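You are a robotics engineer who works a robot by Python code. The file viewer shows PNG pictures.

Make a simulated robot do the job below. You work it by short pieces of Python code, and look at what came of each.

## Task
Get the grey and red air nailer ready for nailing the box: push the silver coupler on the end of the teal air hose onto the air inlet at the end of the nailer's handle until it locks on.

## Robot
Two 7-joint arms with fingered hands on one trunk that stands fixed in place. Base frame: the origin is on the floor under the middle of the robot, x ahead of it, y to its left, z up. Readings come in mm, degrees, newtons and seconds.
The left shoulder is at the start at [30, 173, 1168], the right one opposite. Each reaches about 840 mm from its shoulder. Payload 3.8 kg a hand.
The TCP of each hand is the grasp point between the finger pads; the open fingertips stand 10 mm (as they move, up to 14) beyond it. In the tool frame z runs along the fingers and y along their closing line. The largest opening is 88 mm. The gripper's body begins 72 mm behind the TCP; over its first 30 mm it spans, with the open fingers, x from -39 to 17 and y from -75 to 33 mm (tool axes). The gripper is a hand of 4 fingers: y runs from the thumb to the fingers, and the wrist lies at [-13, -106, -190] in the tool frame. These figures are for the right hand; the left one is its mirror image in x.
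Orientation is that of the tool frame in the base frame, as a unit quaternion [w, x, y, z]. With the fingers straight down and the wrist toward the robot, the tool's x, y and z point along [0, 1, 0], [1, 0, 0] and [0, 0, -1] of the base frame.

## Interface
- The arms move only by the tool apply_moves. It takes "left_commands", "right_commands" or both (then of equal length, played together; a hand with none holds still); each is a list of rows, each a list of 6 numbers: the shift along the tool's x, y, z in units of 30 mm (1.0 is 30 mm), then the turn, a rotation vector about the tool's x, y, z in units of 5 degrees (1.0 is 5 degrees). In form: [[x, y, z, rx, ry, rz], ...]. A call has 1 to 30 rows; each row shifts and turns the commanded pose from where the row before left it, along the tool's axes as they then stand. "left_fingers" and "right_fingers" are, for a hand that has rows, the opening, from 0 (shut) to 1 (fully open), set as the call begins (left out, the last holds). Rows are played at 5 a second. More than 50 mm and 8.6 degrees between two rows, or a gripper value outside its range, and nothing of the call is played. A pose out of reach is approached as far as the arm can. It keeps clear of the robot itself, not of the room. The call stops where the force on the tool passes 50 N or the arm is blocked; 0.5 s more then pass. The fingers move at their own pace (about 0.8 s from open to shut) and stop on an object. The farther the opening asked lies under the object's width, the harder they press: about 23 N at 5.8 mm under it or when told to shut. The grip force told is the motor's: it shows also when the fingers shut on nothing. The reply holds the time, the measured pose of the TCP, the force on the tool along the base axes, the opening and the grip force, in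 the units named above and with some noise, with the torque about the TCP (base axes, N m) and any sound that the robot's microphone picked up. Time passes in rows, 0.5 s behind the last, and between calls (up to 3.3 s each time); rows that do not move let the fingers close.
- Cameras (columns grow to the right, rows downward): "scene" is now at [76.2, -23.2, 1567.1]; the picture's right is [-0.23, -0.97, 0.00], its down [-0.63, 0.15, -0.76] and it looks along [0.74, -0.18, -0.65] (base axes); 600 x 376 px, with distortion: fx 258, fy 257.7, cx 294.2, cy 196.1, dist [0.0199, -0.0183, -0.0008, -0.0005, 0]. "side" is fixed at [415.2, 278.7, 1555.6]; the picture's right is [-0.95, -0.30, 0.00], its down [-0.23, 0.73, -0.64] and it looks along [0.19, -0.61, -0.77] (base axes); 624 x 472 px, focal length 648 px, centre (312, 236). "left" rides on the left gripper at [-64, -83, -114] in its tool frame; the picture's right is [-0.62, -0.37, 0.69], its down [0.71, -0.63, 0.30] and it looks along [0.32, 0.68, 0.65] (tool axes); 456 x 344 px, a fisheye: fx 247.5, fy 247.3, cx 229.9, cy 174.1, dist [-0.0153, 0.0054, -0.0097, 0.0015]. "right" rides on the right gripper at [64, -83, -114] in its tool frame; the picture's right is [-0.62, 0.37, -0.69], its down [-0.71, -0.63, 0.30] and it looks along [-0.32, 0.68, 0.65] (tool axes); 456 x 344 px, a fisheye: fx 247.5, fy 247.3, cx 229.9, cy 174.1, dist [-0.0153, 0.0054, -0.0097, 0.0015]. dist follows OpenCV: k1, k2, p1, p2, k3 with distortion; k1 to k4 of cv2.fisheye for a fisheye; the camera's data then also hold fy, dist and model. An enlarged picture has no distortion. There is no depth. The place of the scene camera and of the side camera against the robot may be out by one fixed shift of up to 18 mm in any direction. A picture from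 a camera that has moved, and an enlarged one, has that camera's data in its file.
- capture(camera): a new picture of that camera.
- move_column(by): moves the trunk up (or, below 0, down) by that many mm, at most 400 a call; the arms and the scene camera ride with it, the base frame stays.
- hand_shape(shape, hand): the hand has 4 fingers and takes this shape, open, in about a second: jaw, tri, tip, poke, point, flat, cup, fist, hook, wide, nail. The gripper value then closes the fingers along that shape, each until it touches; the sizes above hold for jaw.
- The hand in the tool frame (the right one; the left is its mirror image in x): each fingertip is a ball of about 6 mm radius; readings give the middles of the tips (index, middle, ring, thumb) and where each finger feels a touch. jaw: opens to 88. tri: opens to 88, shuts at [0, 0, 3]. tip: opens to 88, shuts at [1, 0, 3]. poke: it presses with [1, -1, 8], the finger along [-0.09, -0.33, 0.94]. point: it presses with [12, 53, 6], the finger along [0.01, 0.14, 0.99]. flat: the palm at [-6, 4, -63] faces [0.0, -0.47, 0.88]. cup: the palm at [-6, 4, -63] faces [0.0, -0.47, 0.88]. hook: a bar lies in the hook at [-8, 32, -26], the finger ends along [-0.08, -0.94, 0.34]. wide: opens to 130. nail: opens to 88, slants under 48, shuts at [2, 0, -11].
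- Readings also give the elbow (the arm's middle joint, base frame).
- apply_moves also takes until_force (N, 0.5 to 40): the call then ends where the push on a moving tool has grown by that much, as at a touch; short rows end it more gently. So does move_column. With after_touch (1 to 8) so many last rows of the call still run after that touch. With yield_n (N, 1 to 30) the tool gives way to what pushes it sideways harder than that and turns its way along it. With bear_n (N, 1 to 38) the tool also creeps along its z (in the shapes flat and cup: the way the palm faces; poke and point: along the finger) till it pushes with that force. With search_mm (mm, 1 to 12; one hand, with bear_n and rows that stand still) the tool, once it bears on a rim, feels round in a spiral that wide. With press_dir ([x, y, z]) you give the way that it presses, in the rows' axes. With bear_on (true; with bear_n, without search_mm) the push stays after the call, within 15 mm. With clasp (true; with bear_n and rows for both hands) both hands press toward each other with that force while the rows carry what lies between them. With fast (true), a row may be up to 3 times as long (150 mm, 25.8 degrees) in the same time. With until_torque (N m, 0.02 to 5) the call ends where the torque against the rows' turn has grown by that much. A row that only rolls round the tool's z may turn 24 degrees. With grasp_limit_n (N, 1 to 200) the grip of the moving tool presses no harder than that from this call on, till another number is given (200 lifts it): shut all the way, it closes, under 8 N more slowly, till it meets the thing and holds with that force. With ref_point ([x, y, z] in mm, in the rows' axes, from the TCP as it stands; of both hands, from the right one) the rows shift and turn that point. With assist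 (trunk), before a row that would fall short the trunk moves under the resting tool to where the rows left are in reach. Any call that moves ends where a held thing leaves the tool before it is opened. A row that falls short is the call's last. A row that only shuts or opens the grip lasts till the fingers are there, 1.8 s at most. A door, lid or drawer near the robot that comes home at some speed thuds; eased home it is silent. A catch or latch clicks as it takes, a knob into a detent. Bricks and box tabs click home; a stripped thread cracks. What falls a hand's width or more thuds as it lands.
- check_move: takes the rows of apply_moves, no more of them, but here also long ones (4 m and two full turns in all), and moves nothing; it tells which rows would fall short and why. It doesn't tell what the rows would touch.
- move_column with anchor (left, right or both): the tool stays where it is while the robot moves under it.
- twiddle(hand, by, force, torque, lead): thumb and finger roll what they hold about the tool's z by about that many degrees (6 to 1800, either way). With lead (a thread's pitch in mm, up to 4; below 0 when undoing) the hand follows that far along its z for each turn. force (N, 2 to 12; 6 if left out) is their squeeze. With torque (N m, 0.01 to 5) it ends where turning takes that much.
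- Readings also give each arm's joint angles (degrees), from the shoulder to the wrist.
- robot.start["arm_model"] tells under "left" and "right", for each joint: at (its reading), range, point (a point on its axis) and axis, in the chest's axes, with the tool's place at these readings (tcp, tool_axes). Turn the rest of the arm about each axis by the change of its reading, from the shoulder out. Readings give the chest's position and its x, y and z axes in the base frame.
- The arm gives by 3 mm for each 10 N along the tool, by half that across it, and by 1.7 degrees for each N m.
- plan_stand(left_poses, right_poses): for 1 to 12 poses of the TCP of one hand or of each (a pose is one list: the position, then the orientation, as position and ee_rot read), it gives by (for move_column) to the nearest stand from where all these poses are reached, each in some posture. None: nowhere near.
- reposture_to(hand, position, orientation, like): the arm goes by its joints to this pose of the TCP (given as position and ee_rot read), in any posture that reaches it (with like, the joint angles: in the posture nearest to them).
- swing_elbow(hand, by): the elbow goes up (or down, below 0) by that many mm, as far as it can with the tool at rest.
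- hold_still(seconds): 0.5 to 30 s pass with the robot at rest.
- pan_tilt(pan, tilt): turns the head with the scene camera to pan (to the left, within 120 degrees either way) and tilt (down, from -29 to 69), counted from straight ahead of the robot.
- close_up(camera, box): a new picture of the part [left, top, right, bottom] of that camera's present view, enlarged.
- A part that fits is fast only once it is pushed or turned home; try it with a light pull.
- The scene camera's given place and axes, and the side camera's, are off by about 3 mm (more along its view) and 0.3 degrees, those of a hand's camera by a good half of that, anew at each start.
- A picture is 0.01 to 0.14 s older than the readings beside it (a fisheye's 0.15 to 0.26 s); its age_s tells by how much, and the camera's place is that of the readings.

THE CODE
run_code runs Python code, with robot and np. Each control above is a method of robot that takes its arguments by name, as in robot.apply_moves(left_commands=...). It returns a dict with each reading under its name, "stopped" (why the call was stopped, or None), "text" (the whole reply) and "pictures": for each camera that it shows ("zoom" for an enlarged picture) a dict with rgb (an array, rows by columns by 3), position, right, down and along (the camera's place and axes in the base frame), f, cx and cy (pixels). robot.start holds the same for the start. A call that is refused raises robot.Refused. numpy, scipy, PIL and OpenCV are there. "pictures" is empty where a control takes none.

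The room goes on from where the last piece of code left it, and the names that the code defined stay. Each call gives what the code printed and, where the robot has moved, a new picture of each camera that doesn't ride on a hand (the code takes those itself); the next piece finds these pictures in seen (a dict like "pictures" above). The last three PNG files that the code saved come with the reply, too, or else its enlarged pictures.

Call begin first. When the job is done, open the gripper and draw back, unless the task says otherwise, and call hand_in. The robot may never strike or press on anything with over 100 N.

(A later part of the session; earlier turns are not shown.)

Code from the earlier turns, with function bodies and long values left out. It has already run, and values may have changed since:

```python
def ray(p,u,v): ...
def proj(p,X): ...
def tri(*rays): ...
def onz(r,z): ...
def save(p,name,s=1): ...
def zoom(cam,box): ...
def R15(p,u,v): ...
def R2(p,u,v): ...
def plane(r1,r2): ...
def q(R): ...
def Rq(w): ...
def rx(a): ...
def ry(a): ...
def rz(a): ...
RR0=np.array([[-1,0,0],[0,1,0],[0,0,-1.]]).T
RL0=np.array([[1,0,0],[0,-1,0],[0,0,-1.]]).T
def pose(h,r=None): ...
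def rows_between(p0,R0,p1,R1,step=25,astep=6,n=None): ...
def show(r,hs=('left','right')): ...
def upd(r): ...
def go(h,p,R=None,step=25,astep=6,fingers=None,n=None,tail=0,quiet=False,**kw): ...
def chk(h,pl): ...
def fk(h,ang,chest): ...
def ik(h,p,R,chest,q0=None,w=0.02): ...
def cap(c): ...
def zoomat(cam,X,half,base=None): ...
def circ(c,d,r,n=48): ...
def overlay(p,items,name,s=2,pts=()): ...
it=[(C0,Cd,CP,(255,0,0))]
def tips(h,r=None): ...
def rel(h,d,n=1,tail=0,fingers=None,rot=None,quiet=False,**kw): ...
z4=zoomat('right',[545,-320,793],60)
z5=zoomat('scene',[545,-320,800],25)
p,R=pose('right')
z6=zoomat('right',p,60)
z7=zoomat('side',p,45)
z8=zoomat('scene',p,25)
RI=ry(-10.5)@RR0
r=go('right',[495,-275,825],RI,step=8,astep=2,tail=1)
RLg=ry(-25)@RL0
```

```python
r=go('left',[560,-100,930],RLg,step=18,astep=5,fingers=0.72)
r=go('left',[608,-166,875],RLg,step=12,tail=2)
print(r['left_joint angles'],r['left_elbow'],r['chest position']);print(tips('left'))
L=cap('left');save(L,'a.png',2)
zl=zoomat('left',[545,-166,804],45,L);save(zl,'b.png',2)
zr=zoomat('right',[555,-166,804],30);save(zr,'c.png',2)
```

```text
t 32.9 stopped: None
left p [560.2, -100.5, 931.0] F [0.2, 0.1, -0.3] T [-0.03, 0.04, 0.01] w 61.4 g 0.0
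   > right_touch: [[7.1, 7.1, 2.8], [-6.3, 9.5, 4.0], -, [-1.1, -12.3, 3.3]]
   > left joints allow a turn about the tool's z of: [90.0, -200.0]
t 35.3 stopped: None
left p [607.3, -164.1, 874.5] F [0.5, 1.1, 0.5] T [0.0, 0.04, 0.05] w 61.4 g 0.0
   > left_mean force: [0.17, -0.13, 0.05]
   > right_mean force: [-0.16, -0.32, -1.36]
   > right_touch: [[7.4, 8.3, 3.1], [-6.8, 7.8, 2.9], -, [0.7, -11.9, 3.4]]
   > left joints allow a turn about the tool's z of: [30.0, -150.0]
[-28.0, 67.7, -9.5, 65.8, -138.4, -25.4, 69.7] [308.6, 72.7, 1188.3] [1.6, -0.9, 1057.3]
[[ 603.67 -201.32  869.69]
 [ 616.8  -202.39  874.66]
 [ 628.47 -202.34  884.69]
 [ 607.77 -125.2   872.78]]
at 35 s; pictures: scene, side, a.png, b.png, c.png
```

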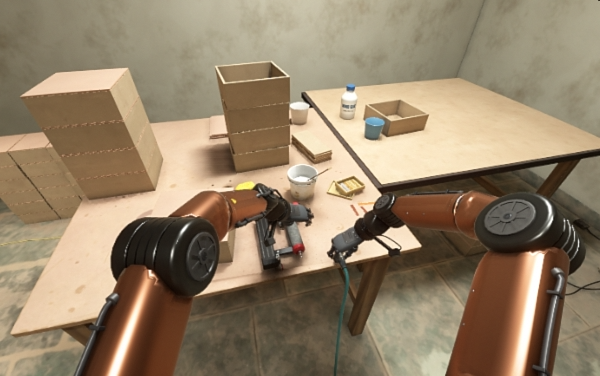

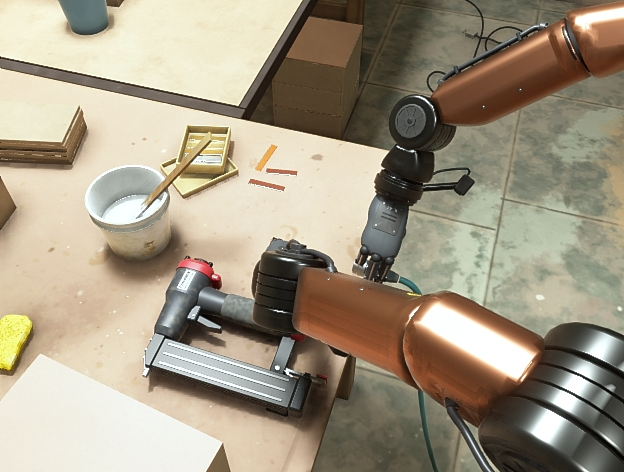

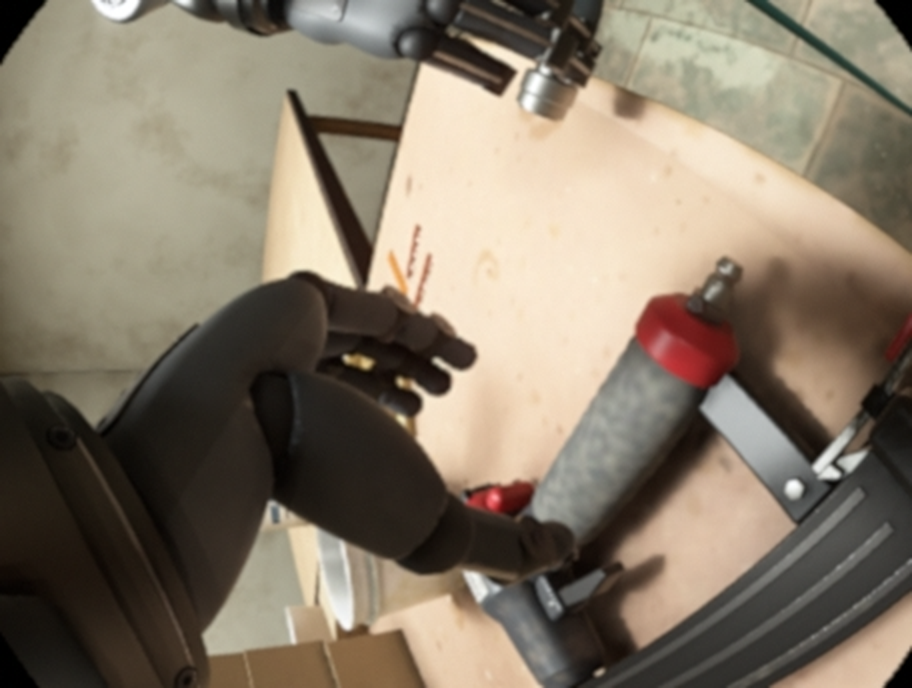

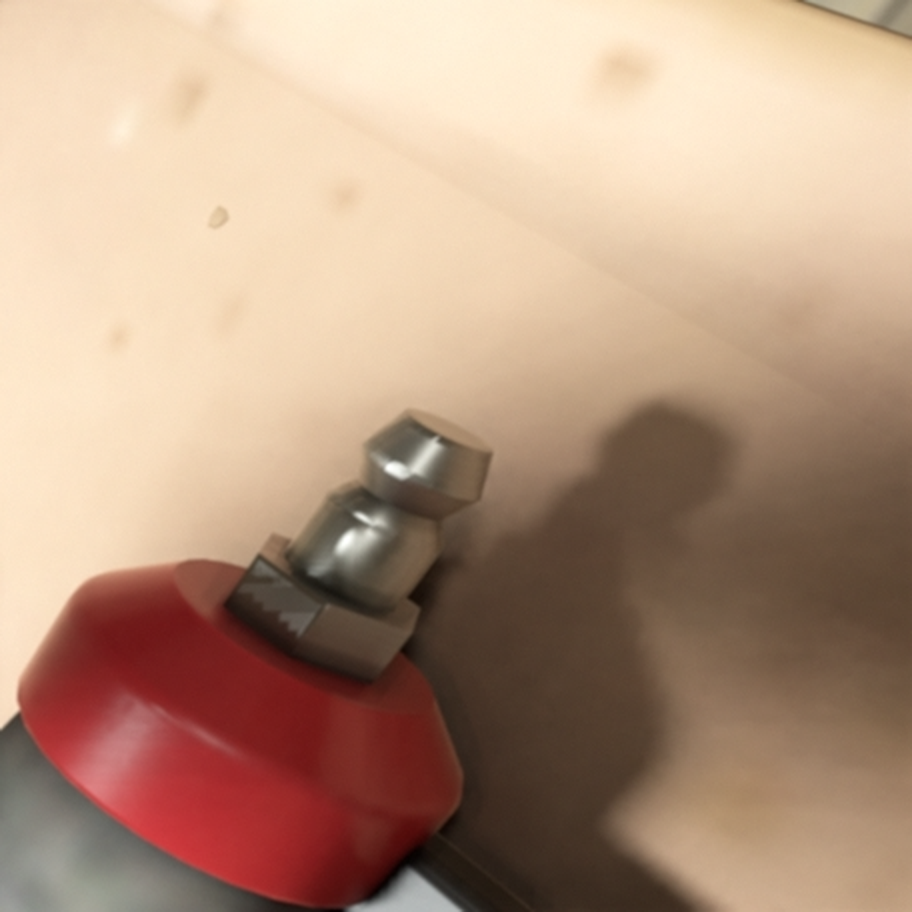

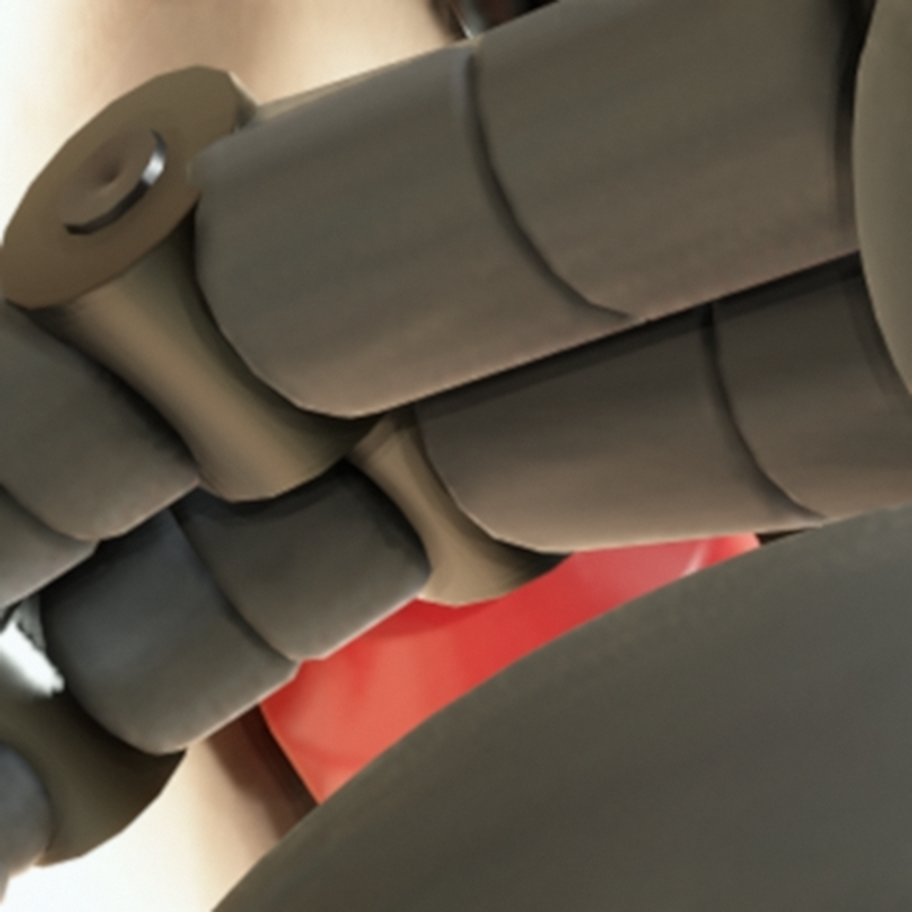

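```python
NP=[(0,3.0),(3.3,4.3),(6.5,3),(8,4.8),(16,5),(22,8),(28,20),(41,19),(90,18),(140,17)]
N0=np.array([538.6,-165.8,803.0]);Nd=np.array([1,0.002,0.04])
itN=[(N0,Nd,NP,(0,255,0))]
zl2=zoomat('left',[600,-166,806],95,L)
overlay(zl2,itN,'a.png',2)
r=go('left',[622,-166,830],RLg,step=8,tail=1,until_force=6)
r=go('left',[627,-166,804],RLg,step=4,tail=1,until_force=4)
print(tips('left'))
L=cap('left');overlay(L,itN,'b.png',2,pts=tips('left'))
save(zoomat('scene',[590,-166,810],55),'c.png',1.5)
```

```text
t 37.7 stopped: None
left p [624.0, -167.8, 829.8] F [-0.2, 0.5, 0.7] T [0.03, 0.0, 0.0] w 61.4 g 0.1
   > right_touch: [[7.2, 7.5, 3.0], [-6.0, 8.7, 2.9], -, [-0.3, -12.3, 2.9]]
   > left joints allow a turn about the tool's z of: [20.0, -140.0]
t 39.7 stopped: None
left p [626.1, -165.4, 804.9] F [0.4, -0.2, 0.3] T [0.0, 0.02, 0.01] w 61.4 g 0.0
   > right_touch: [[7.1, 8.4, 2.8], [-6.2, 8.8, 3.0], -, [0.0, -12.0, 3.3]]
   > left joints allow a turn about the tool's z of: [20.0, -120.0]
[[ 622.48 -202.58  799.83]
 [ 635.58 -203.69  804.88]
 [ 647.18 -203.72  814.98]
 [ 626.61 -126.49  803.43]]
at 40 s; pictures: scene, side, a.png, b.png, c.png
```

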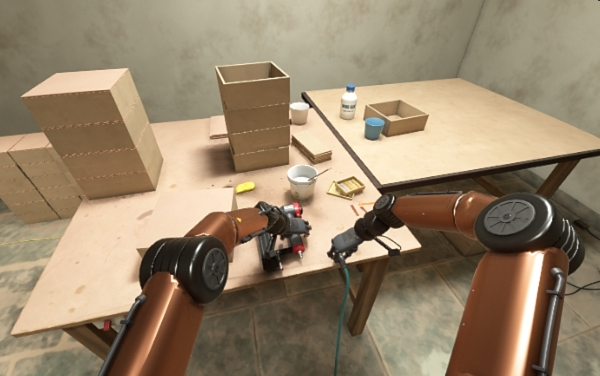

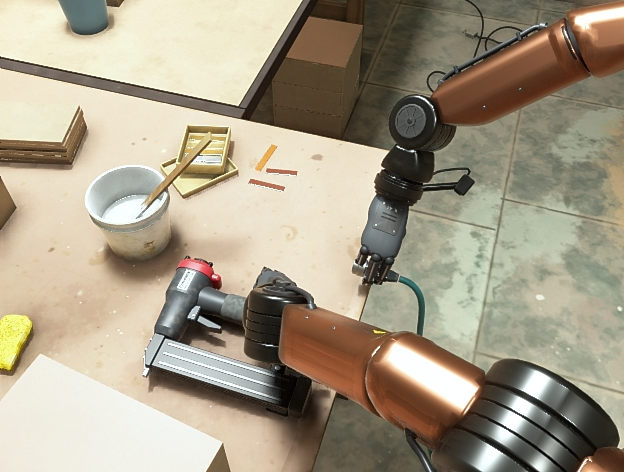

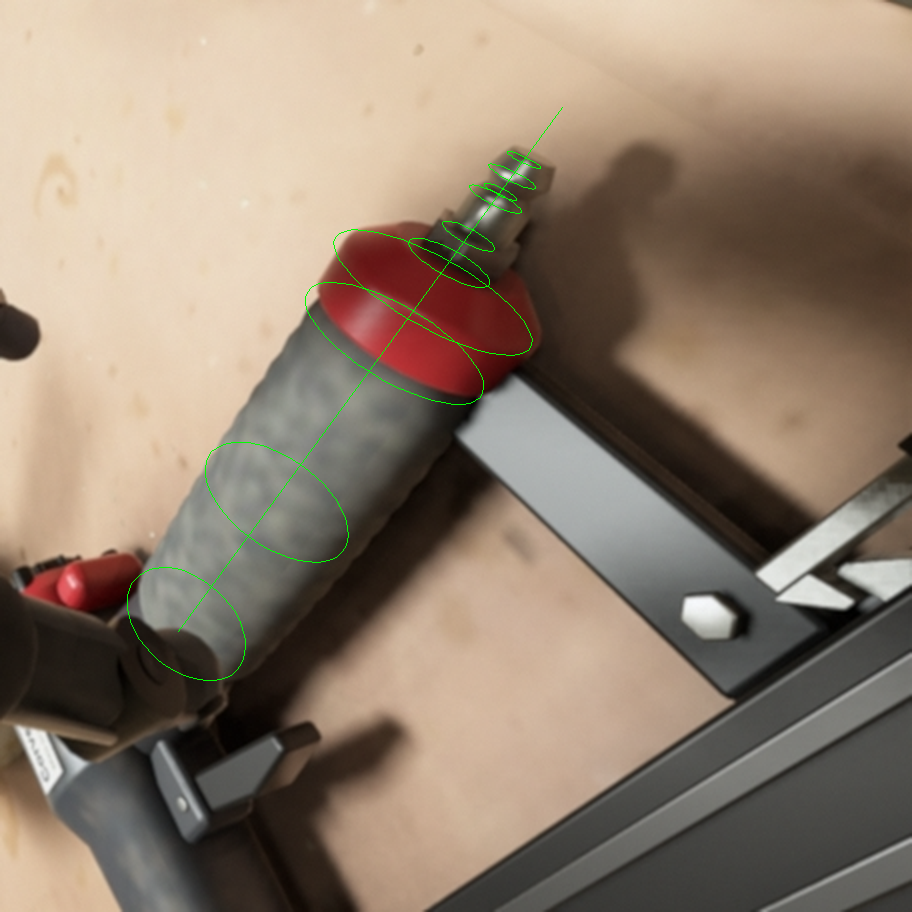

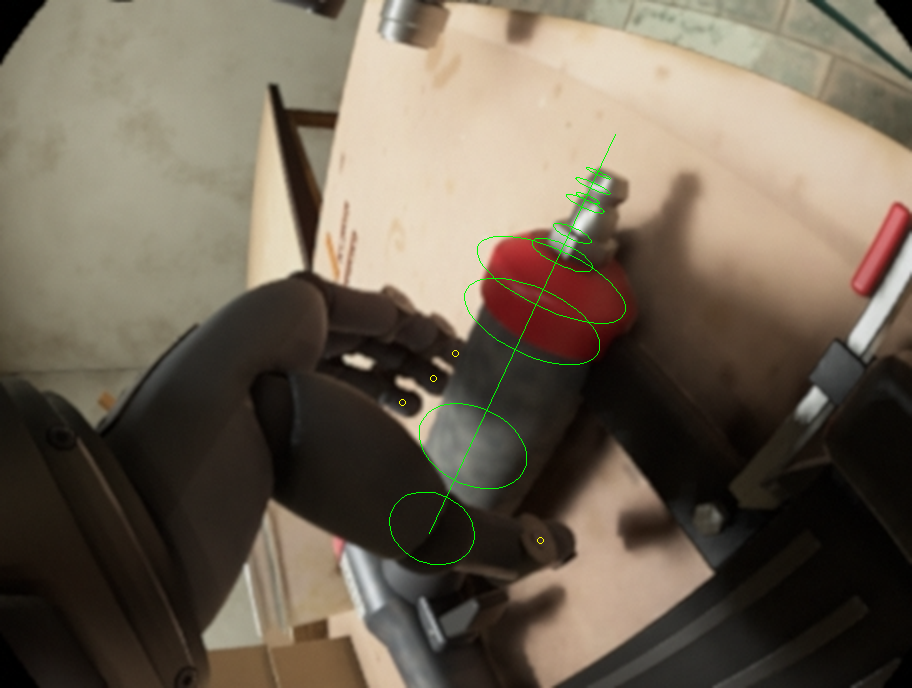

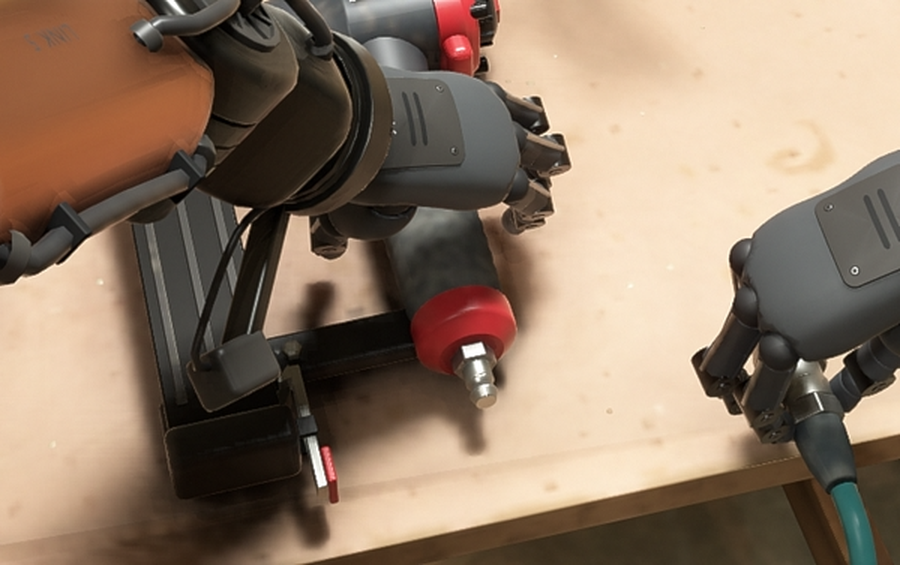

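```python
zl3=zoomat('left',[545,-165,801],45)
r=rel('left',[0,0.5,-3.5],tail=2,fingers=0.55)
for f in [0.46,0.40,0.0]:
    r=upd(robot.apply_moves(left_commands=[[0]*6]*4,left_fingers=f));show(r,('left',))
print(r['left_fingertips'])
zl4=zoomat('left',[545,-165,801],45)
save(zl3,'a.png',2);save(zl4,'b.png',2)
zs=zoomat('scene',[570,-166,805],40);save(zs,'c.png',1.5)
```

```text
t 40.8 stopped: None
left p [625.3, -165.8, 801.3] F [-0.3, 0.9, 0.2] T [0.01, -0.02, 0.02] w 45.4 g 0.1
   > left_mean force: [0.28, 0.18, -0.09]
   > right_mean force: [-0.47, -0.4, -0.79]
   > right_touch: [[7.0, 8.0, 2.6], [-5.8, 8.9, 2.8], -, [0.7, -11.9, 2.6]]
   > left joints allow a turn about the tool's z of: [20.0, -120.0]
t 42.1 stopped: None
left p [625.3, -166.0, 801.4] F [0.1, -0.5, -0.3] T [0.04, 0.02, 0.03] w 41.0 g 0.0
   > left_mean force: [0.0, -0.33, 0.07]
   > left_touch: [-, [8.8, 22.2, 2.9], -, -]
   > right_mean force: [0.07, -0.14, -1.08]
   > right_touch: [[6.9, 8.1, 3.0], [-6.1, 8.7, 3.8], -, [0.0, -12.2, 2.8]]
   > left joints allow a turn about the tool's z of: [20.0, -120.0]
t 43.6 stopped: None
left p [624.9, -165.9, 801.3] F [0.7, -2.8, 0.2] T [0.02, -0.02, -0.04] w 36.5 g 6.4
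   > left_mean force: [0.36, -1.79, -0.04]
   > left_touch: [[-4.4, 21.9, 1.0], [9.4, 21.5, 3.0], [23.2, 19.4, 1.1], [0.0, -17.8, 1.6]]
   > right_mean force: [-0.09, 0.14, -1.23]
   > right_touch: [[7.0, 7.7, 2.6], [-6.4, 8.4, 2.9], -, [0.3, -11.5, 2.9]]
   > left joints allow a turn about the tool's z of: [20.0, -120.0]
t 44.6 stopped: None
left p [625.4, -165.6, 801.1] F [0.1, -2.0, -0.3] T [0.01, -0.02, -0.08] w 32.0 g 22.9
   > left_mean force: [0.48, -1.98, 0.13]
   > left_touch: [[-3.7, 19.9, 2.1], [10.2, 21.4, 2.6], [23.4, 20.8, 0.2], [0.3, -17.5, 0.8]]
   > right_mean force: [0.07, -0.21, -1.11]
   > right_touch: [[6.6, 7.7, 2.8], [-6.1, 8.7, 3.1], -, [-0.5, -11.8, 3.0]]
   > left joints allow a turn about the tool's z of: [20.0, -120.0]
[[-5.3, 23.1, 2.8], [9.1, 25.2, 3.5], [22.4, 24.0, 0.2], [-1.4, -21.2, 1.7]]
at 45 s; pictures: scene, side, a.png, b.png, c.png
```

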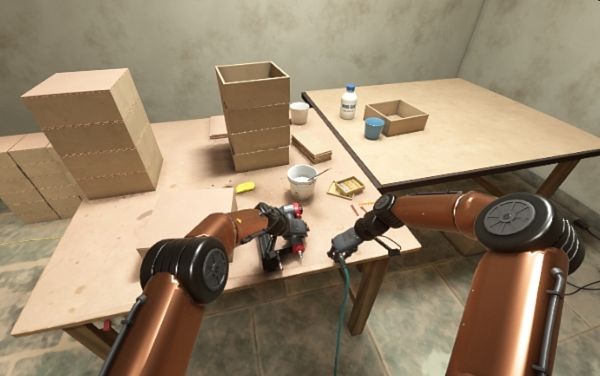

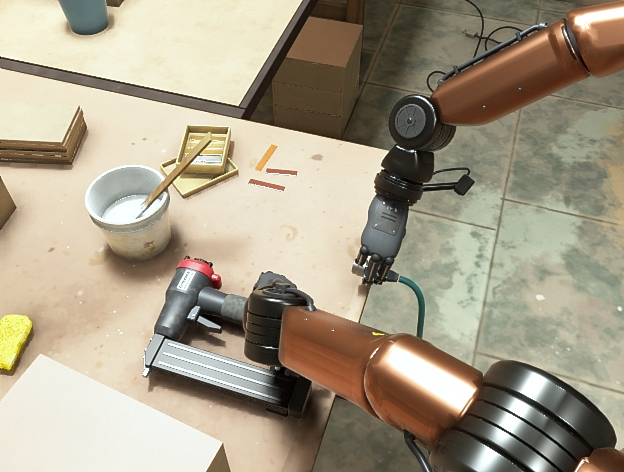

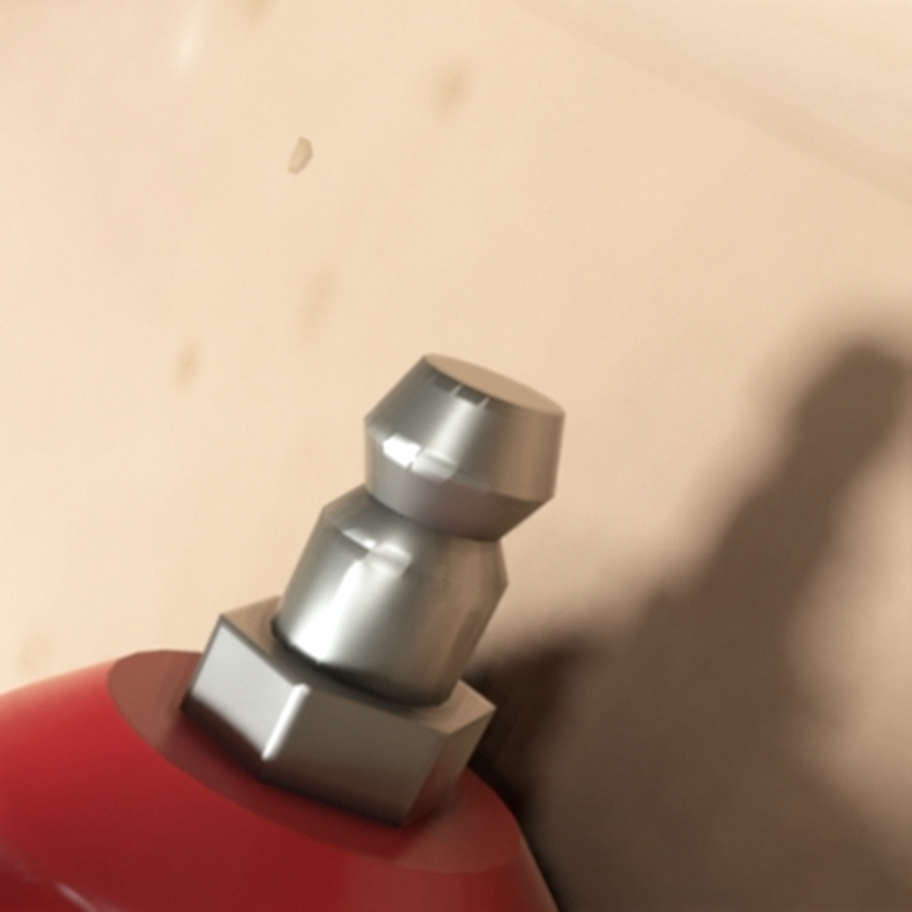

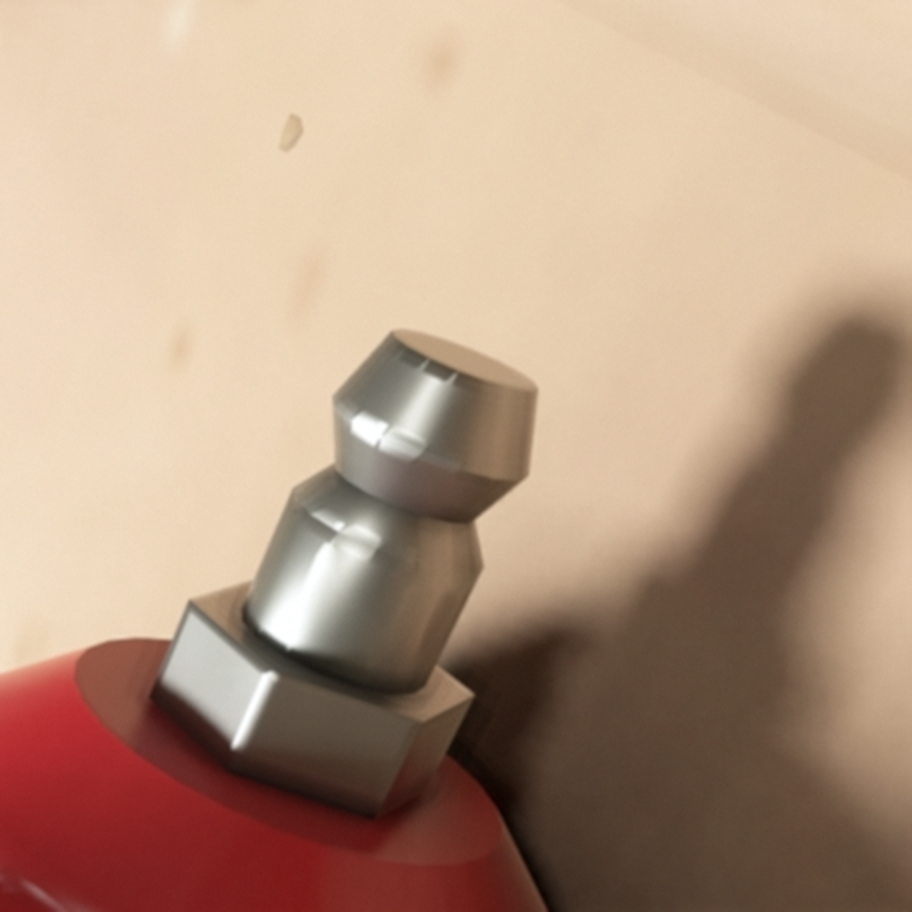

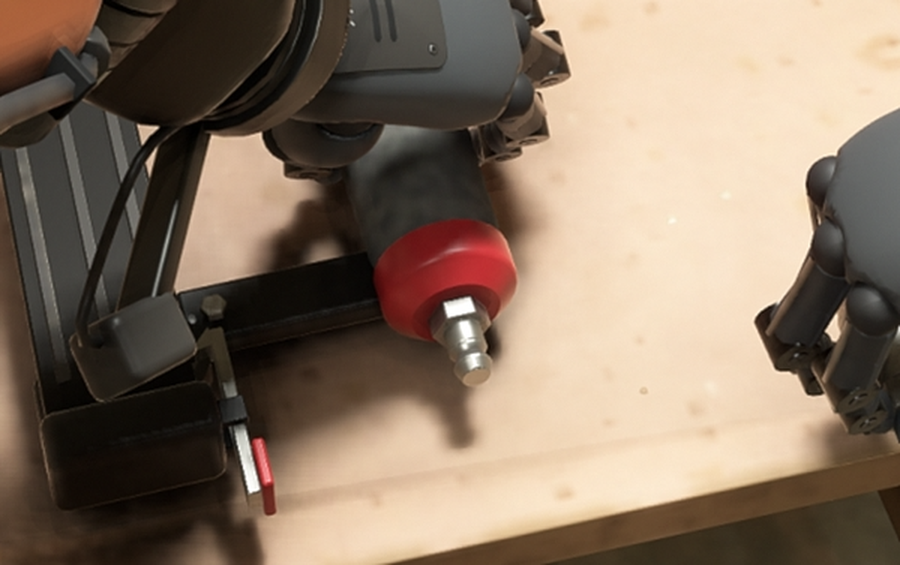

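```python
print('tip L+scene',tri(R2(zl4,465,361),R15(zs,476,375)))
print('tip L3+L(high)',tri(R2(zl3,495,385),R2(zl,452,431)))
print('speck',tri(R2(zl4,291,133),R15(zs,644,390)),tri(R2(zl4,291,133),R2(zl,218,217)))
r=go('right',[490,-200,815],RI,step=8,tail=1)
r=go('right',[492,-165,807],RI,step=5,tail=3,until_force=5)
print(r['right_joint angles'],r['right_elbow'],r['left_elbow'])
L=cap('left');save(L,'a.png',2)
zl5=zoomat('left',[528,-165,802],75,L);save(zl5,'b.png',2)
zs=zoomat('scene',[515,-165,803],28);save(zs,'c.png',1.5)
```

```text
tip L+scene (array([ 538.3 , -165.25,  801.94]), array([1.31, 1.31]))
tip L3+L(high) (array([ 538.83, -168.51,  795.52]), array([0.17, 0.17]))
speck (array([ 536.93, -214.64,  781.21]), array([1.17, 1.17])) (array([ 536.58, -216.16,  779.21]), array([0.26, 0.26]))
t 47.2 stopped: None
right p [490.4, -198.4, 816.3] F [-0.7, -0.2, -1.0] T [0.01, -0.02, -0.01] w 12.1 g 23.0
   > left_touch: [[-3.8, 19.3, 2.5], [9.5, 21.2, 2.4], [23.5, 20.6, 0.7], [-0.4, -17.1, 0.7]]
   > right_touch: [[7.3, 8.4, 2.8], [-5.9, 8.9, 3.9], -, [-0.1, -11.9, 2.5]]
   > right joints allow a turn about the tool's z of: [160.0, -120.0]
t 49.6 stopped: None
right p [493.1, -166.6, 805.6] F [0.2, -1.5, -1.0] T [0.04, -0.01, -0.02] w 12.1 g 22.3
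   > left_mean force: [-0.28, -1.54, 0.05]
   > left_touch: [[-3.7, 19.9, 1.5], [9.3, 21.7, 2.3], [22.9, 20.6, 0.2], [-0.1, -17.1, 1.4]]
   > right_mean force: [0.05, 0.02, -1.15]
   > right_touch: [[6.8, 7.6, 3.1], [-6.6, 9.0, 2.0], -, [0.4, -11.6, 2.7]]
   > right joints allow a turn about the tool's z of: [160.0, -90.0]
[34.0, 49.5, 27.0, 99.4, -2.4, 31.0, -109.3] [256.4, -363.1, 1187.2] [330.5, 68.5, 1124.3]
at 50 s; pictures: scene, side, a.png, b.png, c.png
```

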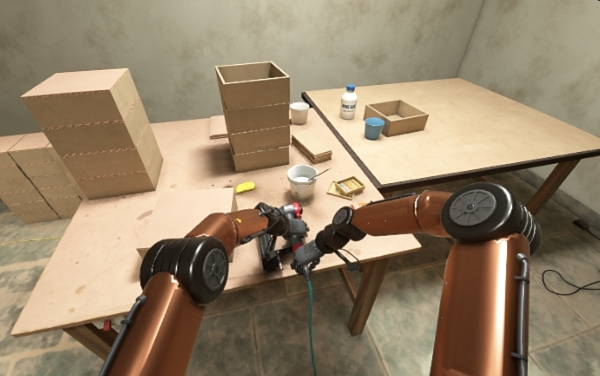

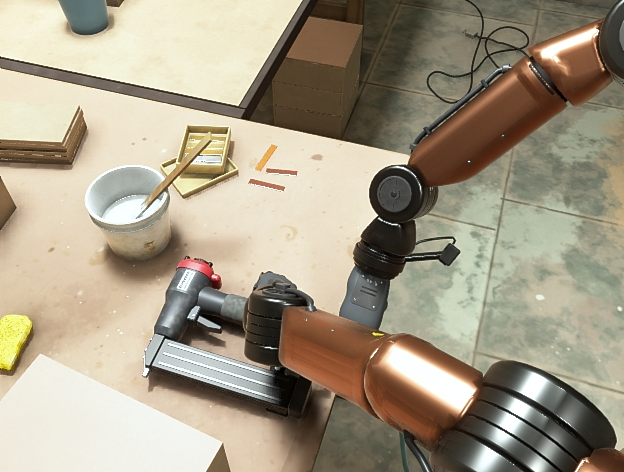

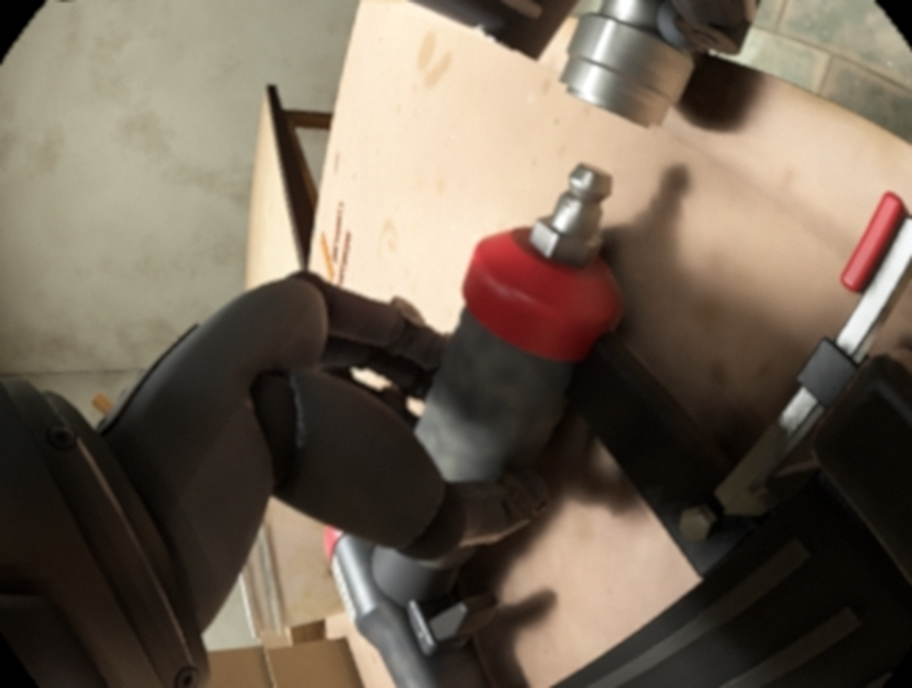

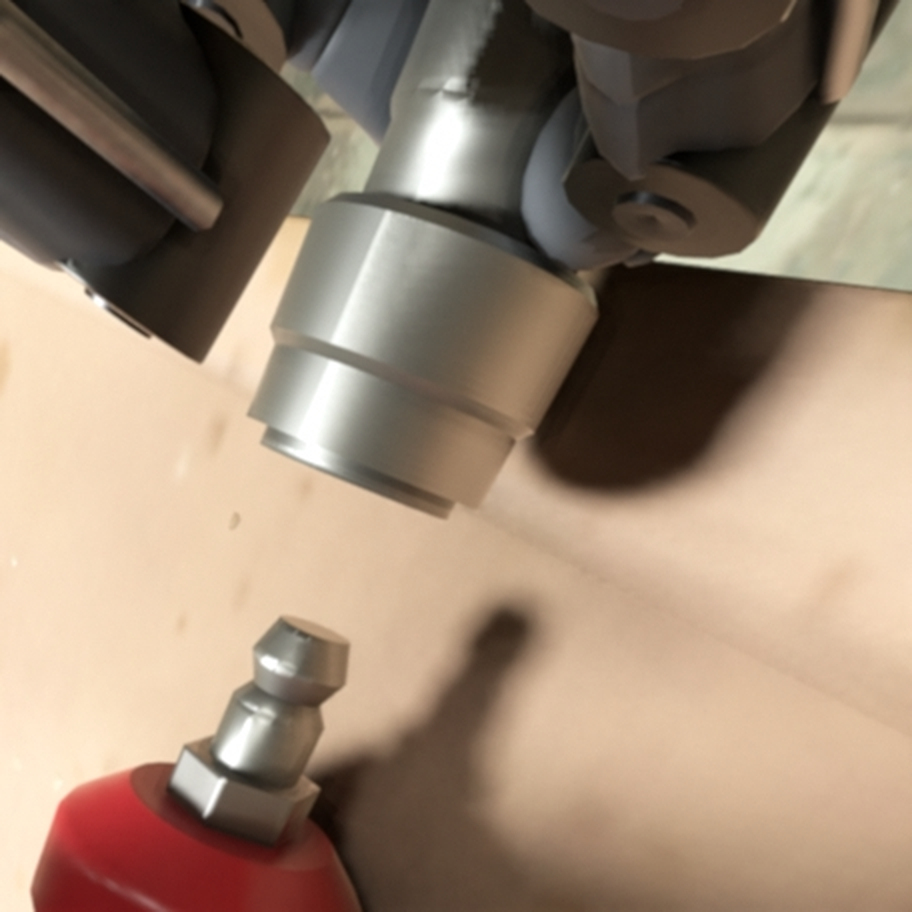

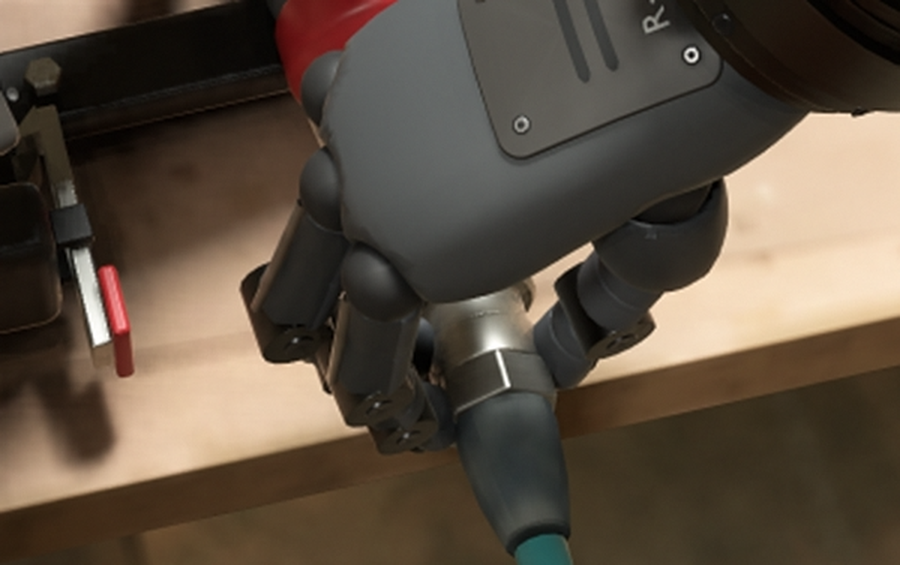

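```python
def bis(f,p,a,b):
    o,d1=f(p,*a);_,d2=f(p,*b);d=d1+d2;return o,d/np.linalg.norm(d)
def planefit(rs):
    D=np.array([r[1] for r in rs]);n=np.linalg.svd(D)[2][-1];return rs[0][0],n,np.degrees(D@n)
def hit(r,pl):
    o,d=r;return o+d*((pl[0]-o)@pl[1])/(d@pl[1])
cL=[bis(R2,zl5,a,b) for a,b in [((261,443),(447,519)),((248,413),(480,510)),((272,330),(531,433)),((316,208),(598,316))]]
nL=[bis(R2,zl5,a,b) for a,b in [((281,617),(350,644)),((253,650),(346,682)),((235,690),(323,729))]]
plcL=planefit(cL);print(plcL)
zr=zoomat('right',pose('right')[0],60);save(zr,'a.png',2)
zs2=zoomat('scene',[478,-165,803],16);save(zs2,'b.png',1.5)
zl6=zoomat('left',[585,-165,803],80,L)
im=np.clip((zl6['rgb']/255.)**0.6*255,0,255).astype(np.uint8);save(im,'c.png',2)
```

```text
(array([518. , -81.9, 875.4]), array([-0.04, -0.65,  0.76]), array([ 0.01, -0.01, -0.01,  0.  ]))
at 50 s; pictures: a.png, b.png, c.png
```

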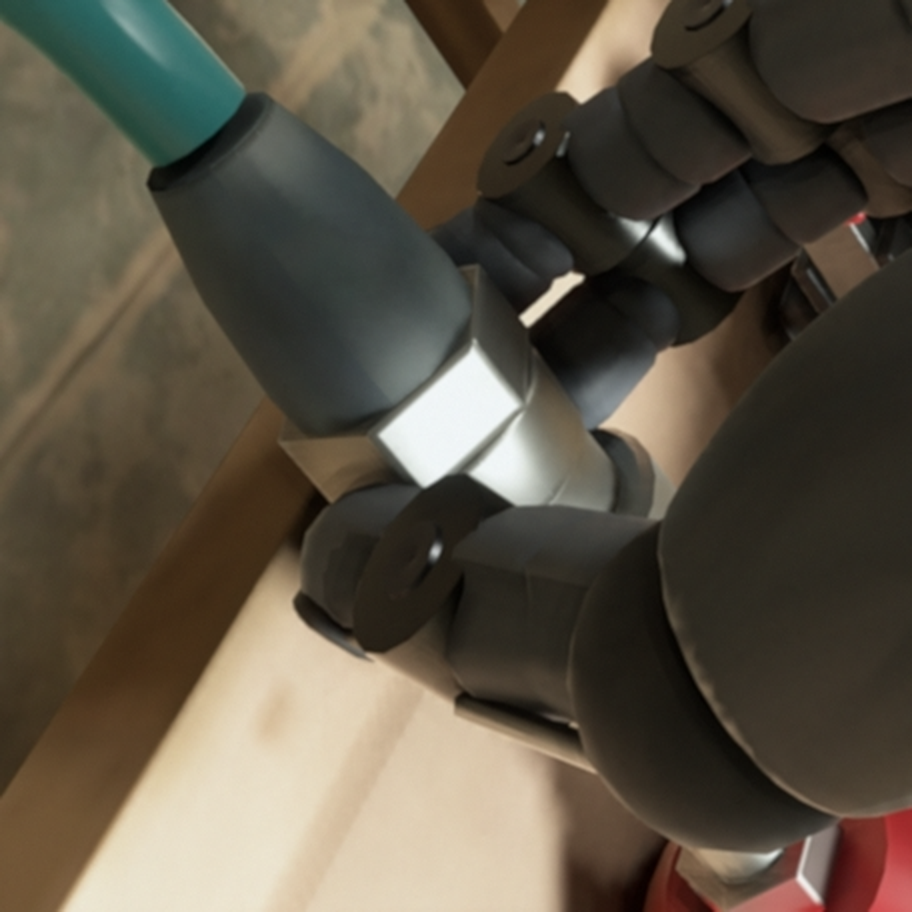

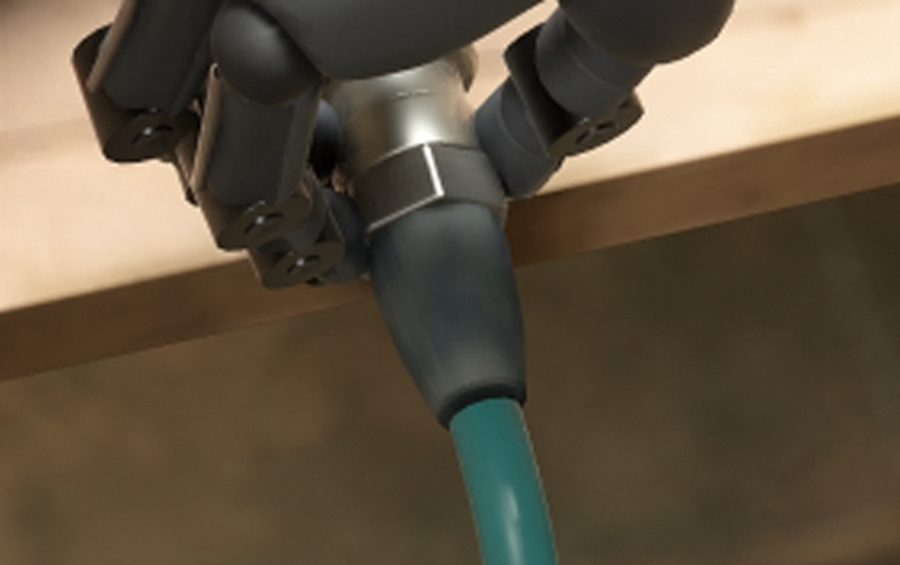

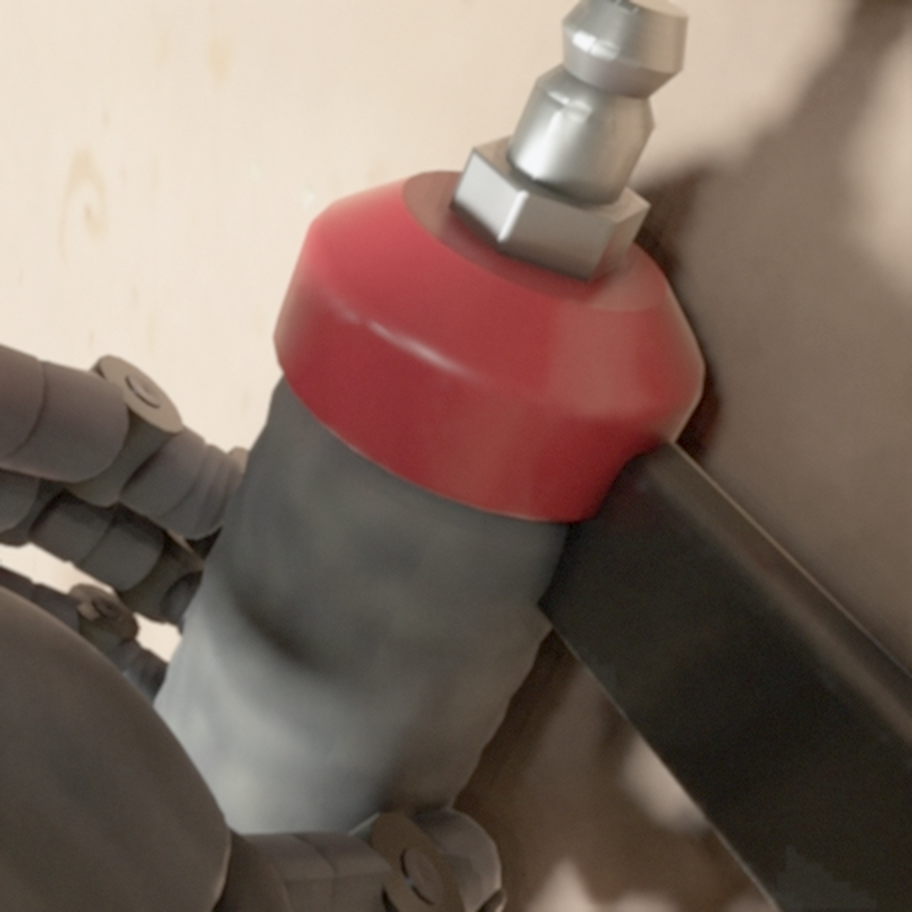

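```python
cR=[bis(R2,zr,a,b) for a,b in [((147,186),(262,93)),((205,300),(370,172)),((279,440),(478,266))]]
cS=[bis(R15,zs2,a,b) for a,b in [((439,423),(526,397)),((385,310),(521,280)),((366,240),(506,212)),((343,140),(474,112))]]
plcR=planefit(cR);plcS=planefit(cS);print(plcR,plcS)
def line(a,b):
    d=np.cross(a[1],b[1]);d/=np.linalg.norm(d)*np.sign(d[0]);return d
def ang(d): return np.array([np.degrees(np.arctan2(d[1],d[0])),np.degrees(np.arcsin(d[2]))])
print('coupler yaw,pitch LR',ang(line(plcL,plcR)),'LS',ang(line(plcL,plcS)),'RS',ang(line(plcR,plcS)))
print('nose LR',hit(cL[0],plcR),'LS',hit(cL[0],plcS),'sleeve rear',hit(cL[3],plcR))
print('boot end',hit(cR[0],plcL),hit(cS[0],plcL),tri(cR[0],cS[0]))
nL2=nL+[bis(R2,zl6,a,b) for a,b in [((310,228),(703,385)),((165,680),(470,775))]]
plnL=planefit(nL2);print(plnL)
print('tip in L at y=-165.5',hit(nL[0],(np.array([0,-165.5,0]),np.array([0,1.,0]))))
zr2=zoomat('right',[556,-165,801],28);save(zr2,'a.png',2)
save(cap('right'),'b.png',2)
```

```text
(array([ 409.4, -248.3,  907.1]), array([ 0.02, -0.8 , -0.6 ]), array([ 0.04, -0.07,  0.03])) (array([  77.1,  -32.2, 1458.4]), array([ 0.05,  0.98, -0.17]), array([ 0.  , -0.  , -0.01,  0.01]))
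coupler yaw,pitch LR [-0.54  2.69] LS [-2.55  0.96] RS [-1.93  4.52]
nose LR [ 523.63 -166.64  802.88] LS [ 523.78 -168.89  800.95] sleeve rear [ 505.85 -166.46  802.03]
boot end [ 458.52 -166.08  799.73] [ 460.48 -166.02  799.89] (array([ 459.3 , -165.98,  800.16]), array([0.89, 0.89]))
(array([518. , -81.9, 875.4]), array([ 0.01,  0.67, -0.74]), array([ 0.04,  0.03, -0.02, -0.08,  0.03]))
tip in L at y=-165.5 [ 537.49 -165.5   800.63]
at 50 s; pictures: a.png, b.png
```

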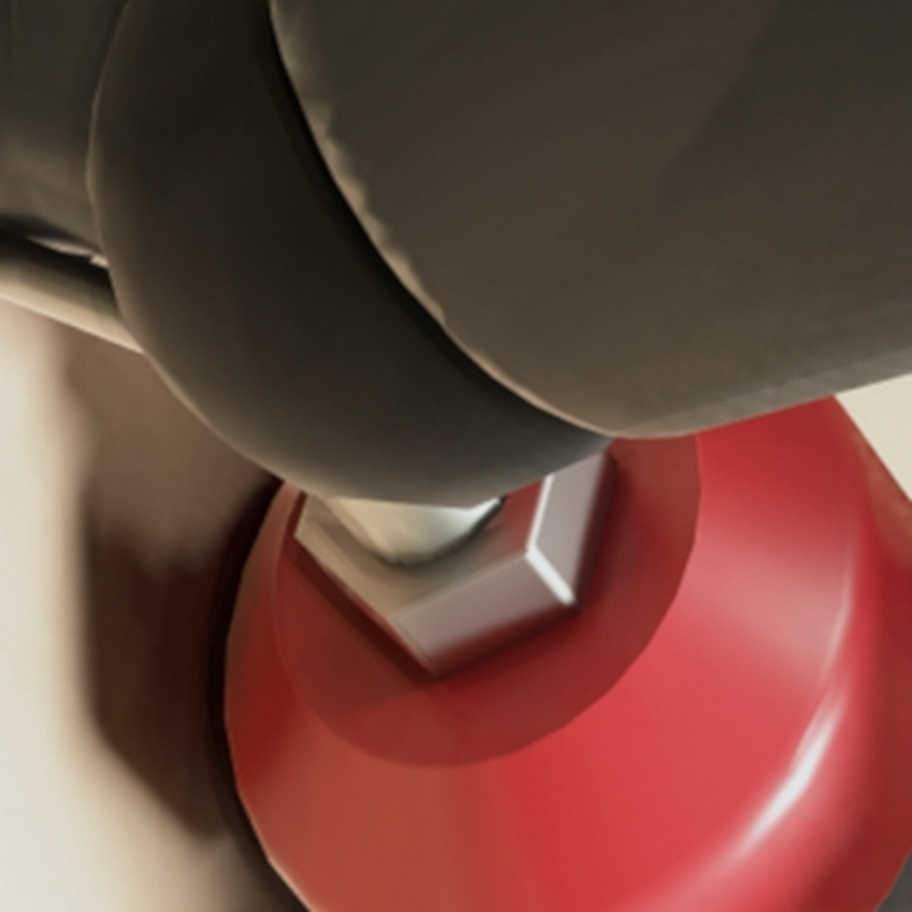

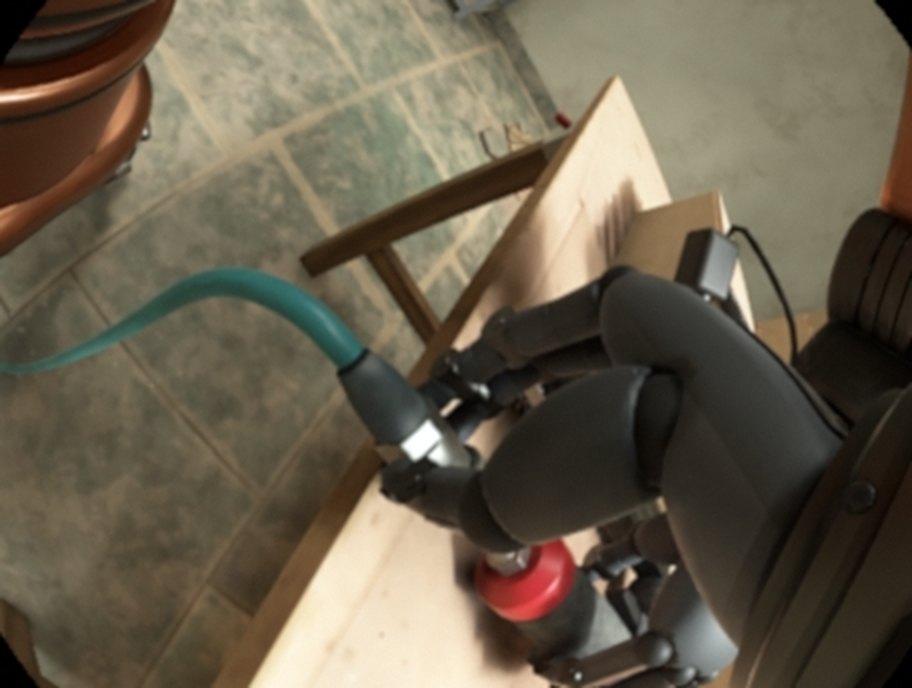

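```python
print('P1',tri(R2(zr2,530,550),R2(zl6,474,152)),'P1 base',tri(R2(zr2,574,604),R2(zl6,452,205)))
o,d1=R2(zr2,530,550);_,d2=R2(zr2,388,618);_,d3=R2(zr2,296,536)
xh=tri(R2(zr2,530,550),R2(zl6,474,152))[0][0]
px=(np.array([xh,0,0]),np.array([1.,0,0]))
Ps=[hit((o,d),px) for d in(d1,d2,d3)];print(Ps);hc=Ps[0]+Ps[2]-Ps[1];print('hex centre by R',hc)
rc=(o,(hc-o)/np.linalg.norm(hc-o));print('hex centre LR',hit(rc,plnL))
dc=line(plcL,plcR);nose=hit(cL[0],plcR)
print('coupler axis at x=538, 554',nose+dc*(538-nose[0]),nose+dc*(554-nose[0]))
Rr=cap('right')
zr3=zoomat('right',[590,-165,803],45,Rr);im=np.clip((zr3['rgb']/255.)**0.6*255,0,255).astype(np.uint8);save(im,'a.png',2)
```

```text
P1 (array([ 555.24, -171.49,  808.17]), array([1.71, 1.71])) P1 base (array([ 560.5 , -171.53,  808.29]), array([1.69, 1.69]))
[array([ 555.24, -172.56,  810.12]), array([ 555.24, -177.11,  802.88]), array([ 555.24, -173.23,  795.4 ])]
hex centre by R [ 555.24 -168.67  802.65]
hex centre LR [ 558.91 -166.67  800.02]
coupler axis at x=538, 554 [ 537.98 -166.77  803.55] [ 553.97 -166.92  804.3 ]
at 50 s; pictures: a.png
```

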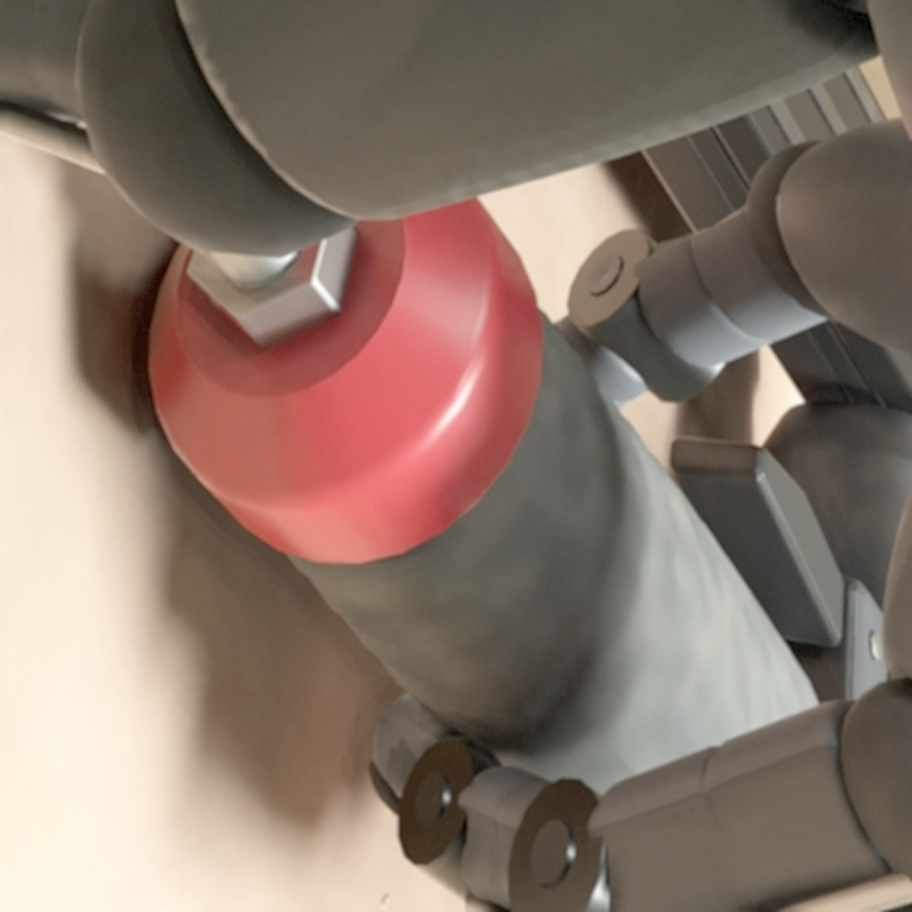

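```python
nR=[rc]+[bis(R2,zr3,a,b) for a,b in [((178,455),(505,240)),((292,560),(545,318)),((385,665),(620,420))]]
plnR=planefit(nR);print(plnR,plnL[1]*100,plcL[1]*100)
dn=line(plnL,plnR);print('inlet yaw,pitch',ang(dn));tipn=hit(nL[0],plnR);print('tip',tipn)
print('coupler axis at tip',nose+dc*(tipn[0]-nose[0]))
r=rel('right',[5,0.5,-3.5],n=3,tail=3)
zl7=zoomat('left',[530,-165,801],65);save(zl7,'a.png',2)
zr4=zoomat('right',[520,-165,801],85);save(zr4,'b.png',2)
```

```text
(array([ 409.4, -248.3,  907.1]), array([ 0.01, -0.8 , -0.6 ]), array([-0.04,  0.07, -0.01, -0.02])) [  1.2   66.77 -74.43] [ -4.18 -65.14  75.75]
inlet yaw,pitch [-0.05  0.87]
tip [ 537.77 -166.72  799.54]
coupler axis at tip [ 537.76 -166.77  803.54]
t 50.9 stopped: None
right p [499.0, -164.3, 803.8] F [0.4, 0.0, -0.3] T [0.01, -0.03, -0.01] w 12.0 g 23.1
   > left_mean force: [-0.22, -1.3, 0.04]
   > left_touch: [[-4.7, 20.0, 2.7], [9.1, 22.0, 2.7], [22.6, 20.9, 1.4], [-0.1, -16.6, 1.8]]
   > right_mean force: [-0.33, -0.11, -0.84]
   > right_touch: [[7.3, 7.8, 3.7], [-6.7, 9.2, 3.7], -, [0.1, -12.4, 3.2]]
   > right joints allow a turn about the tool's z of: [160.0, -80.0]
at 51 s; pictures: scene, side, a.png, b.png
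```

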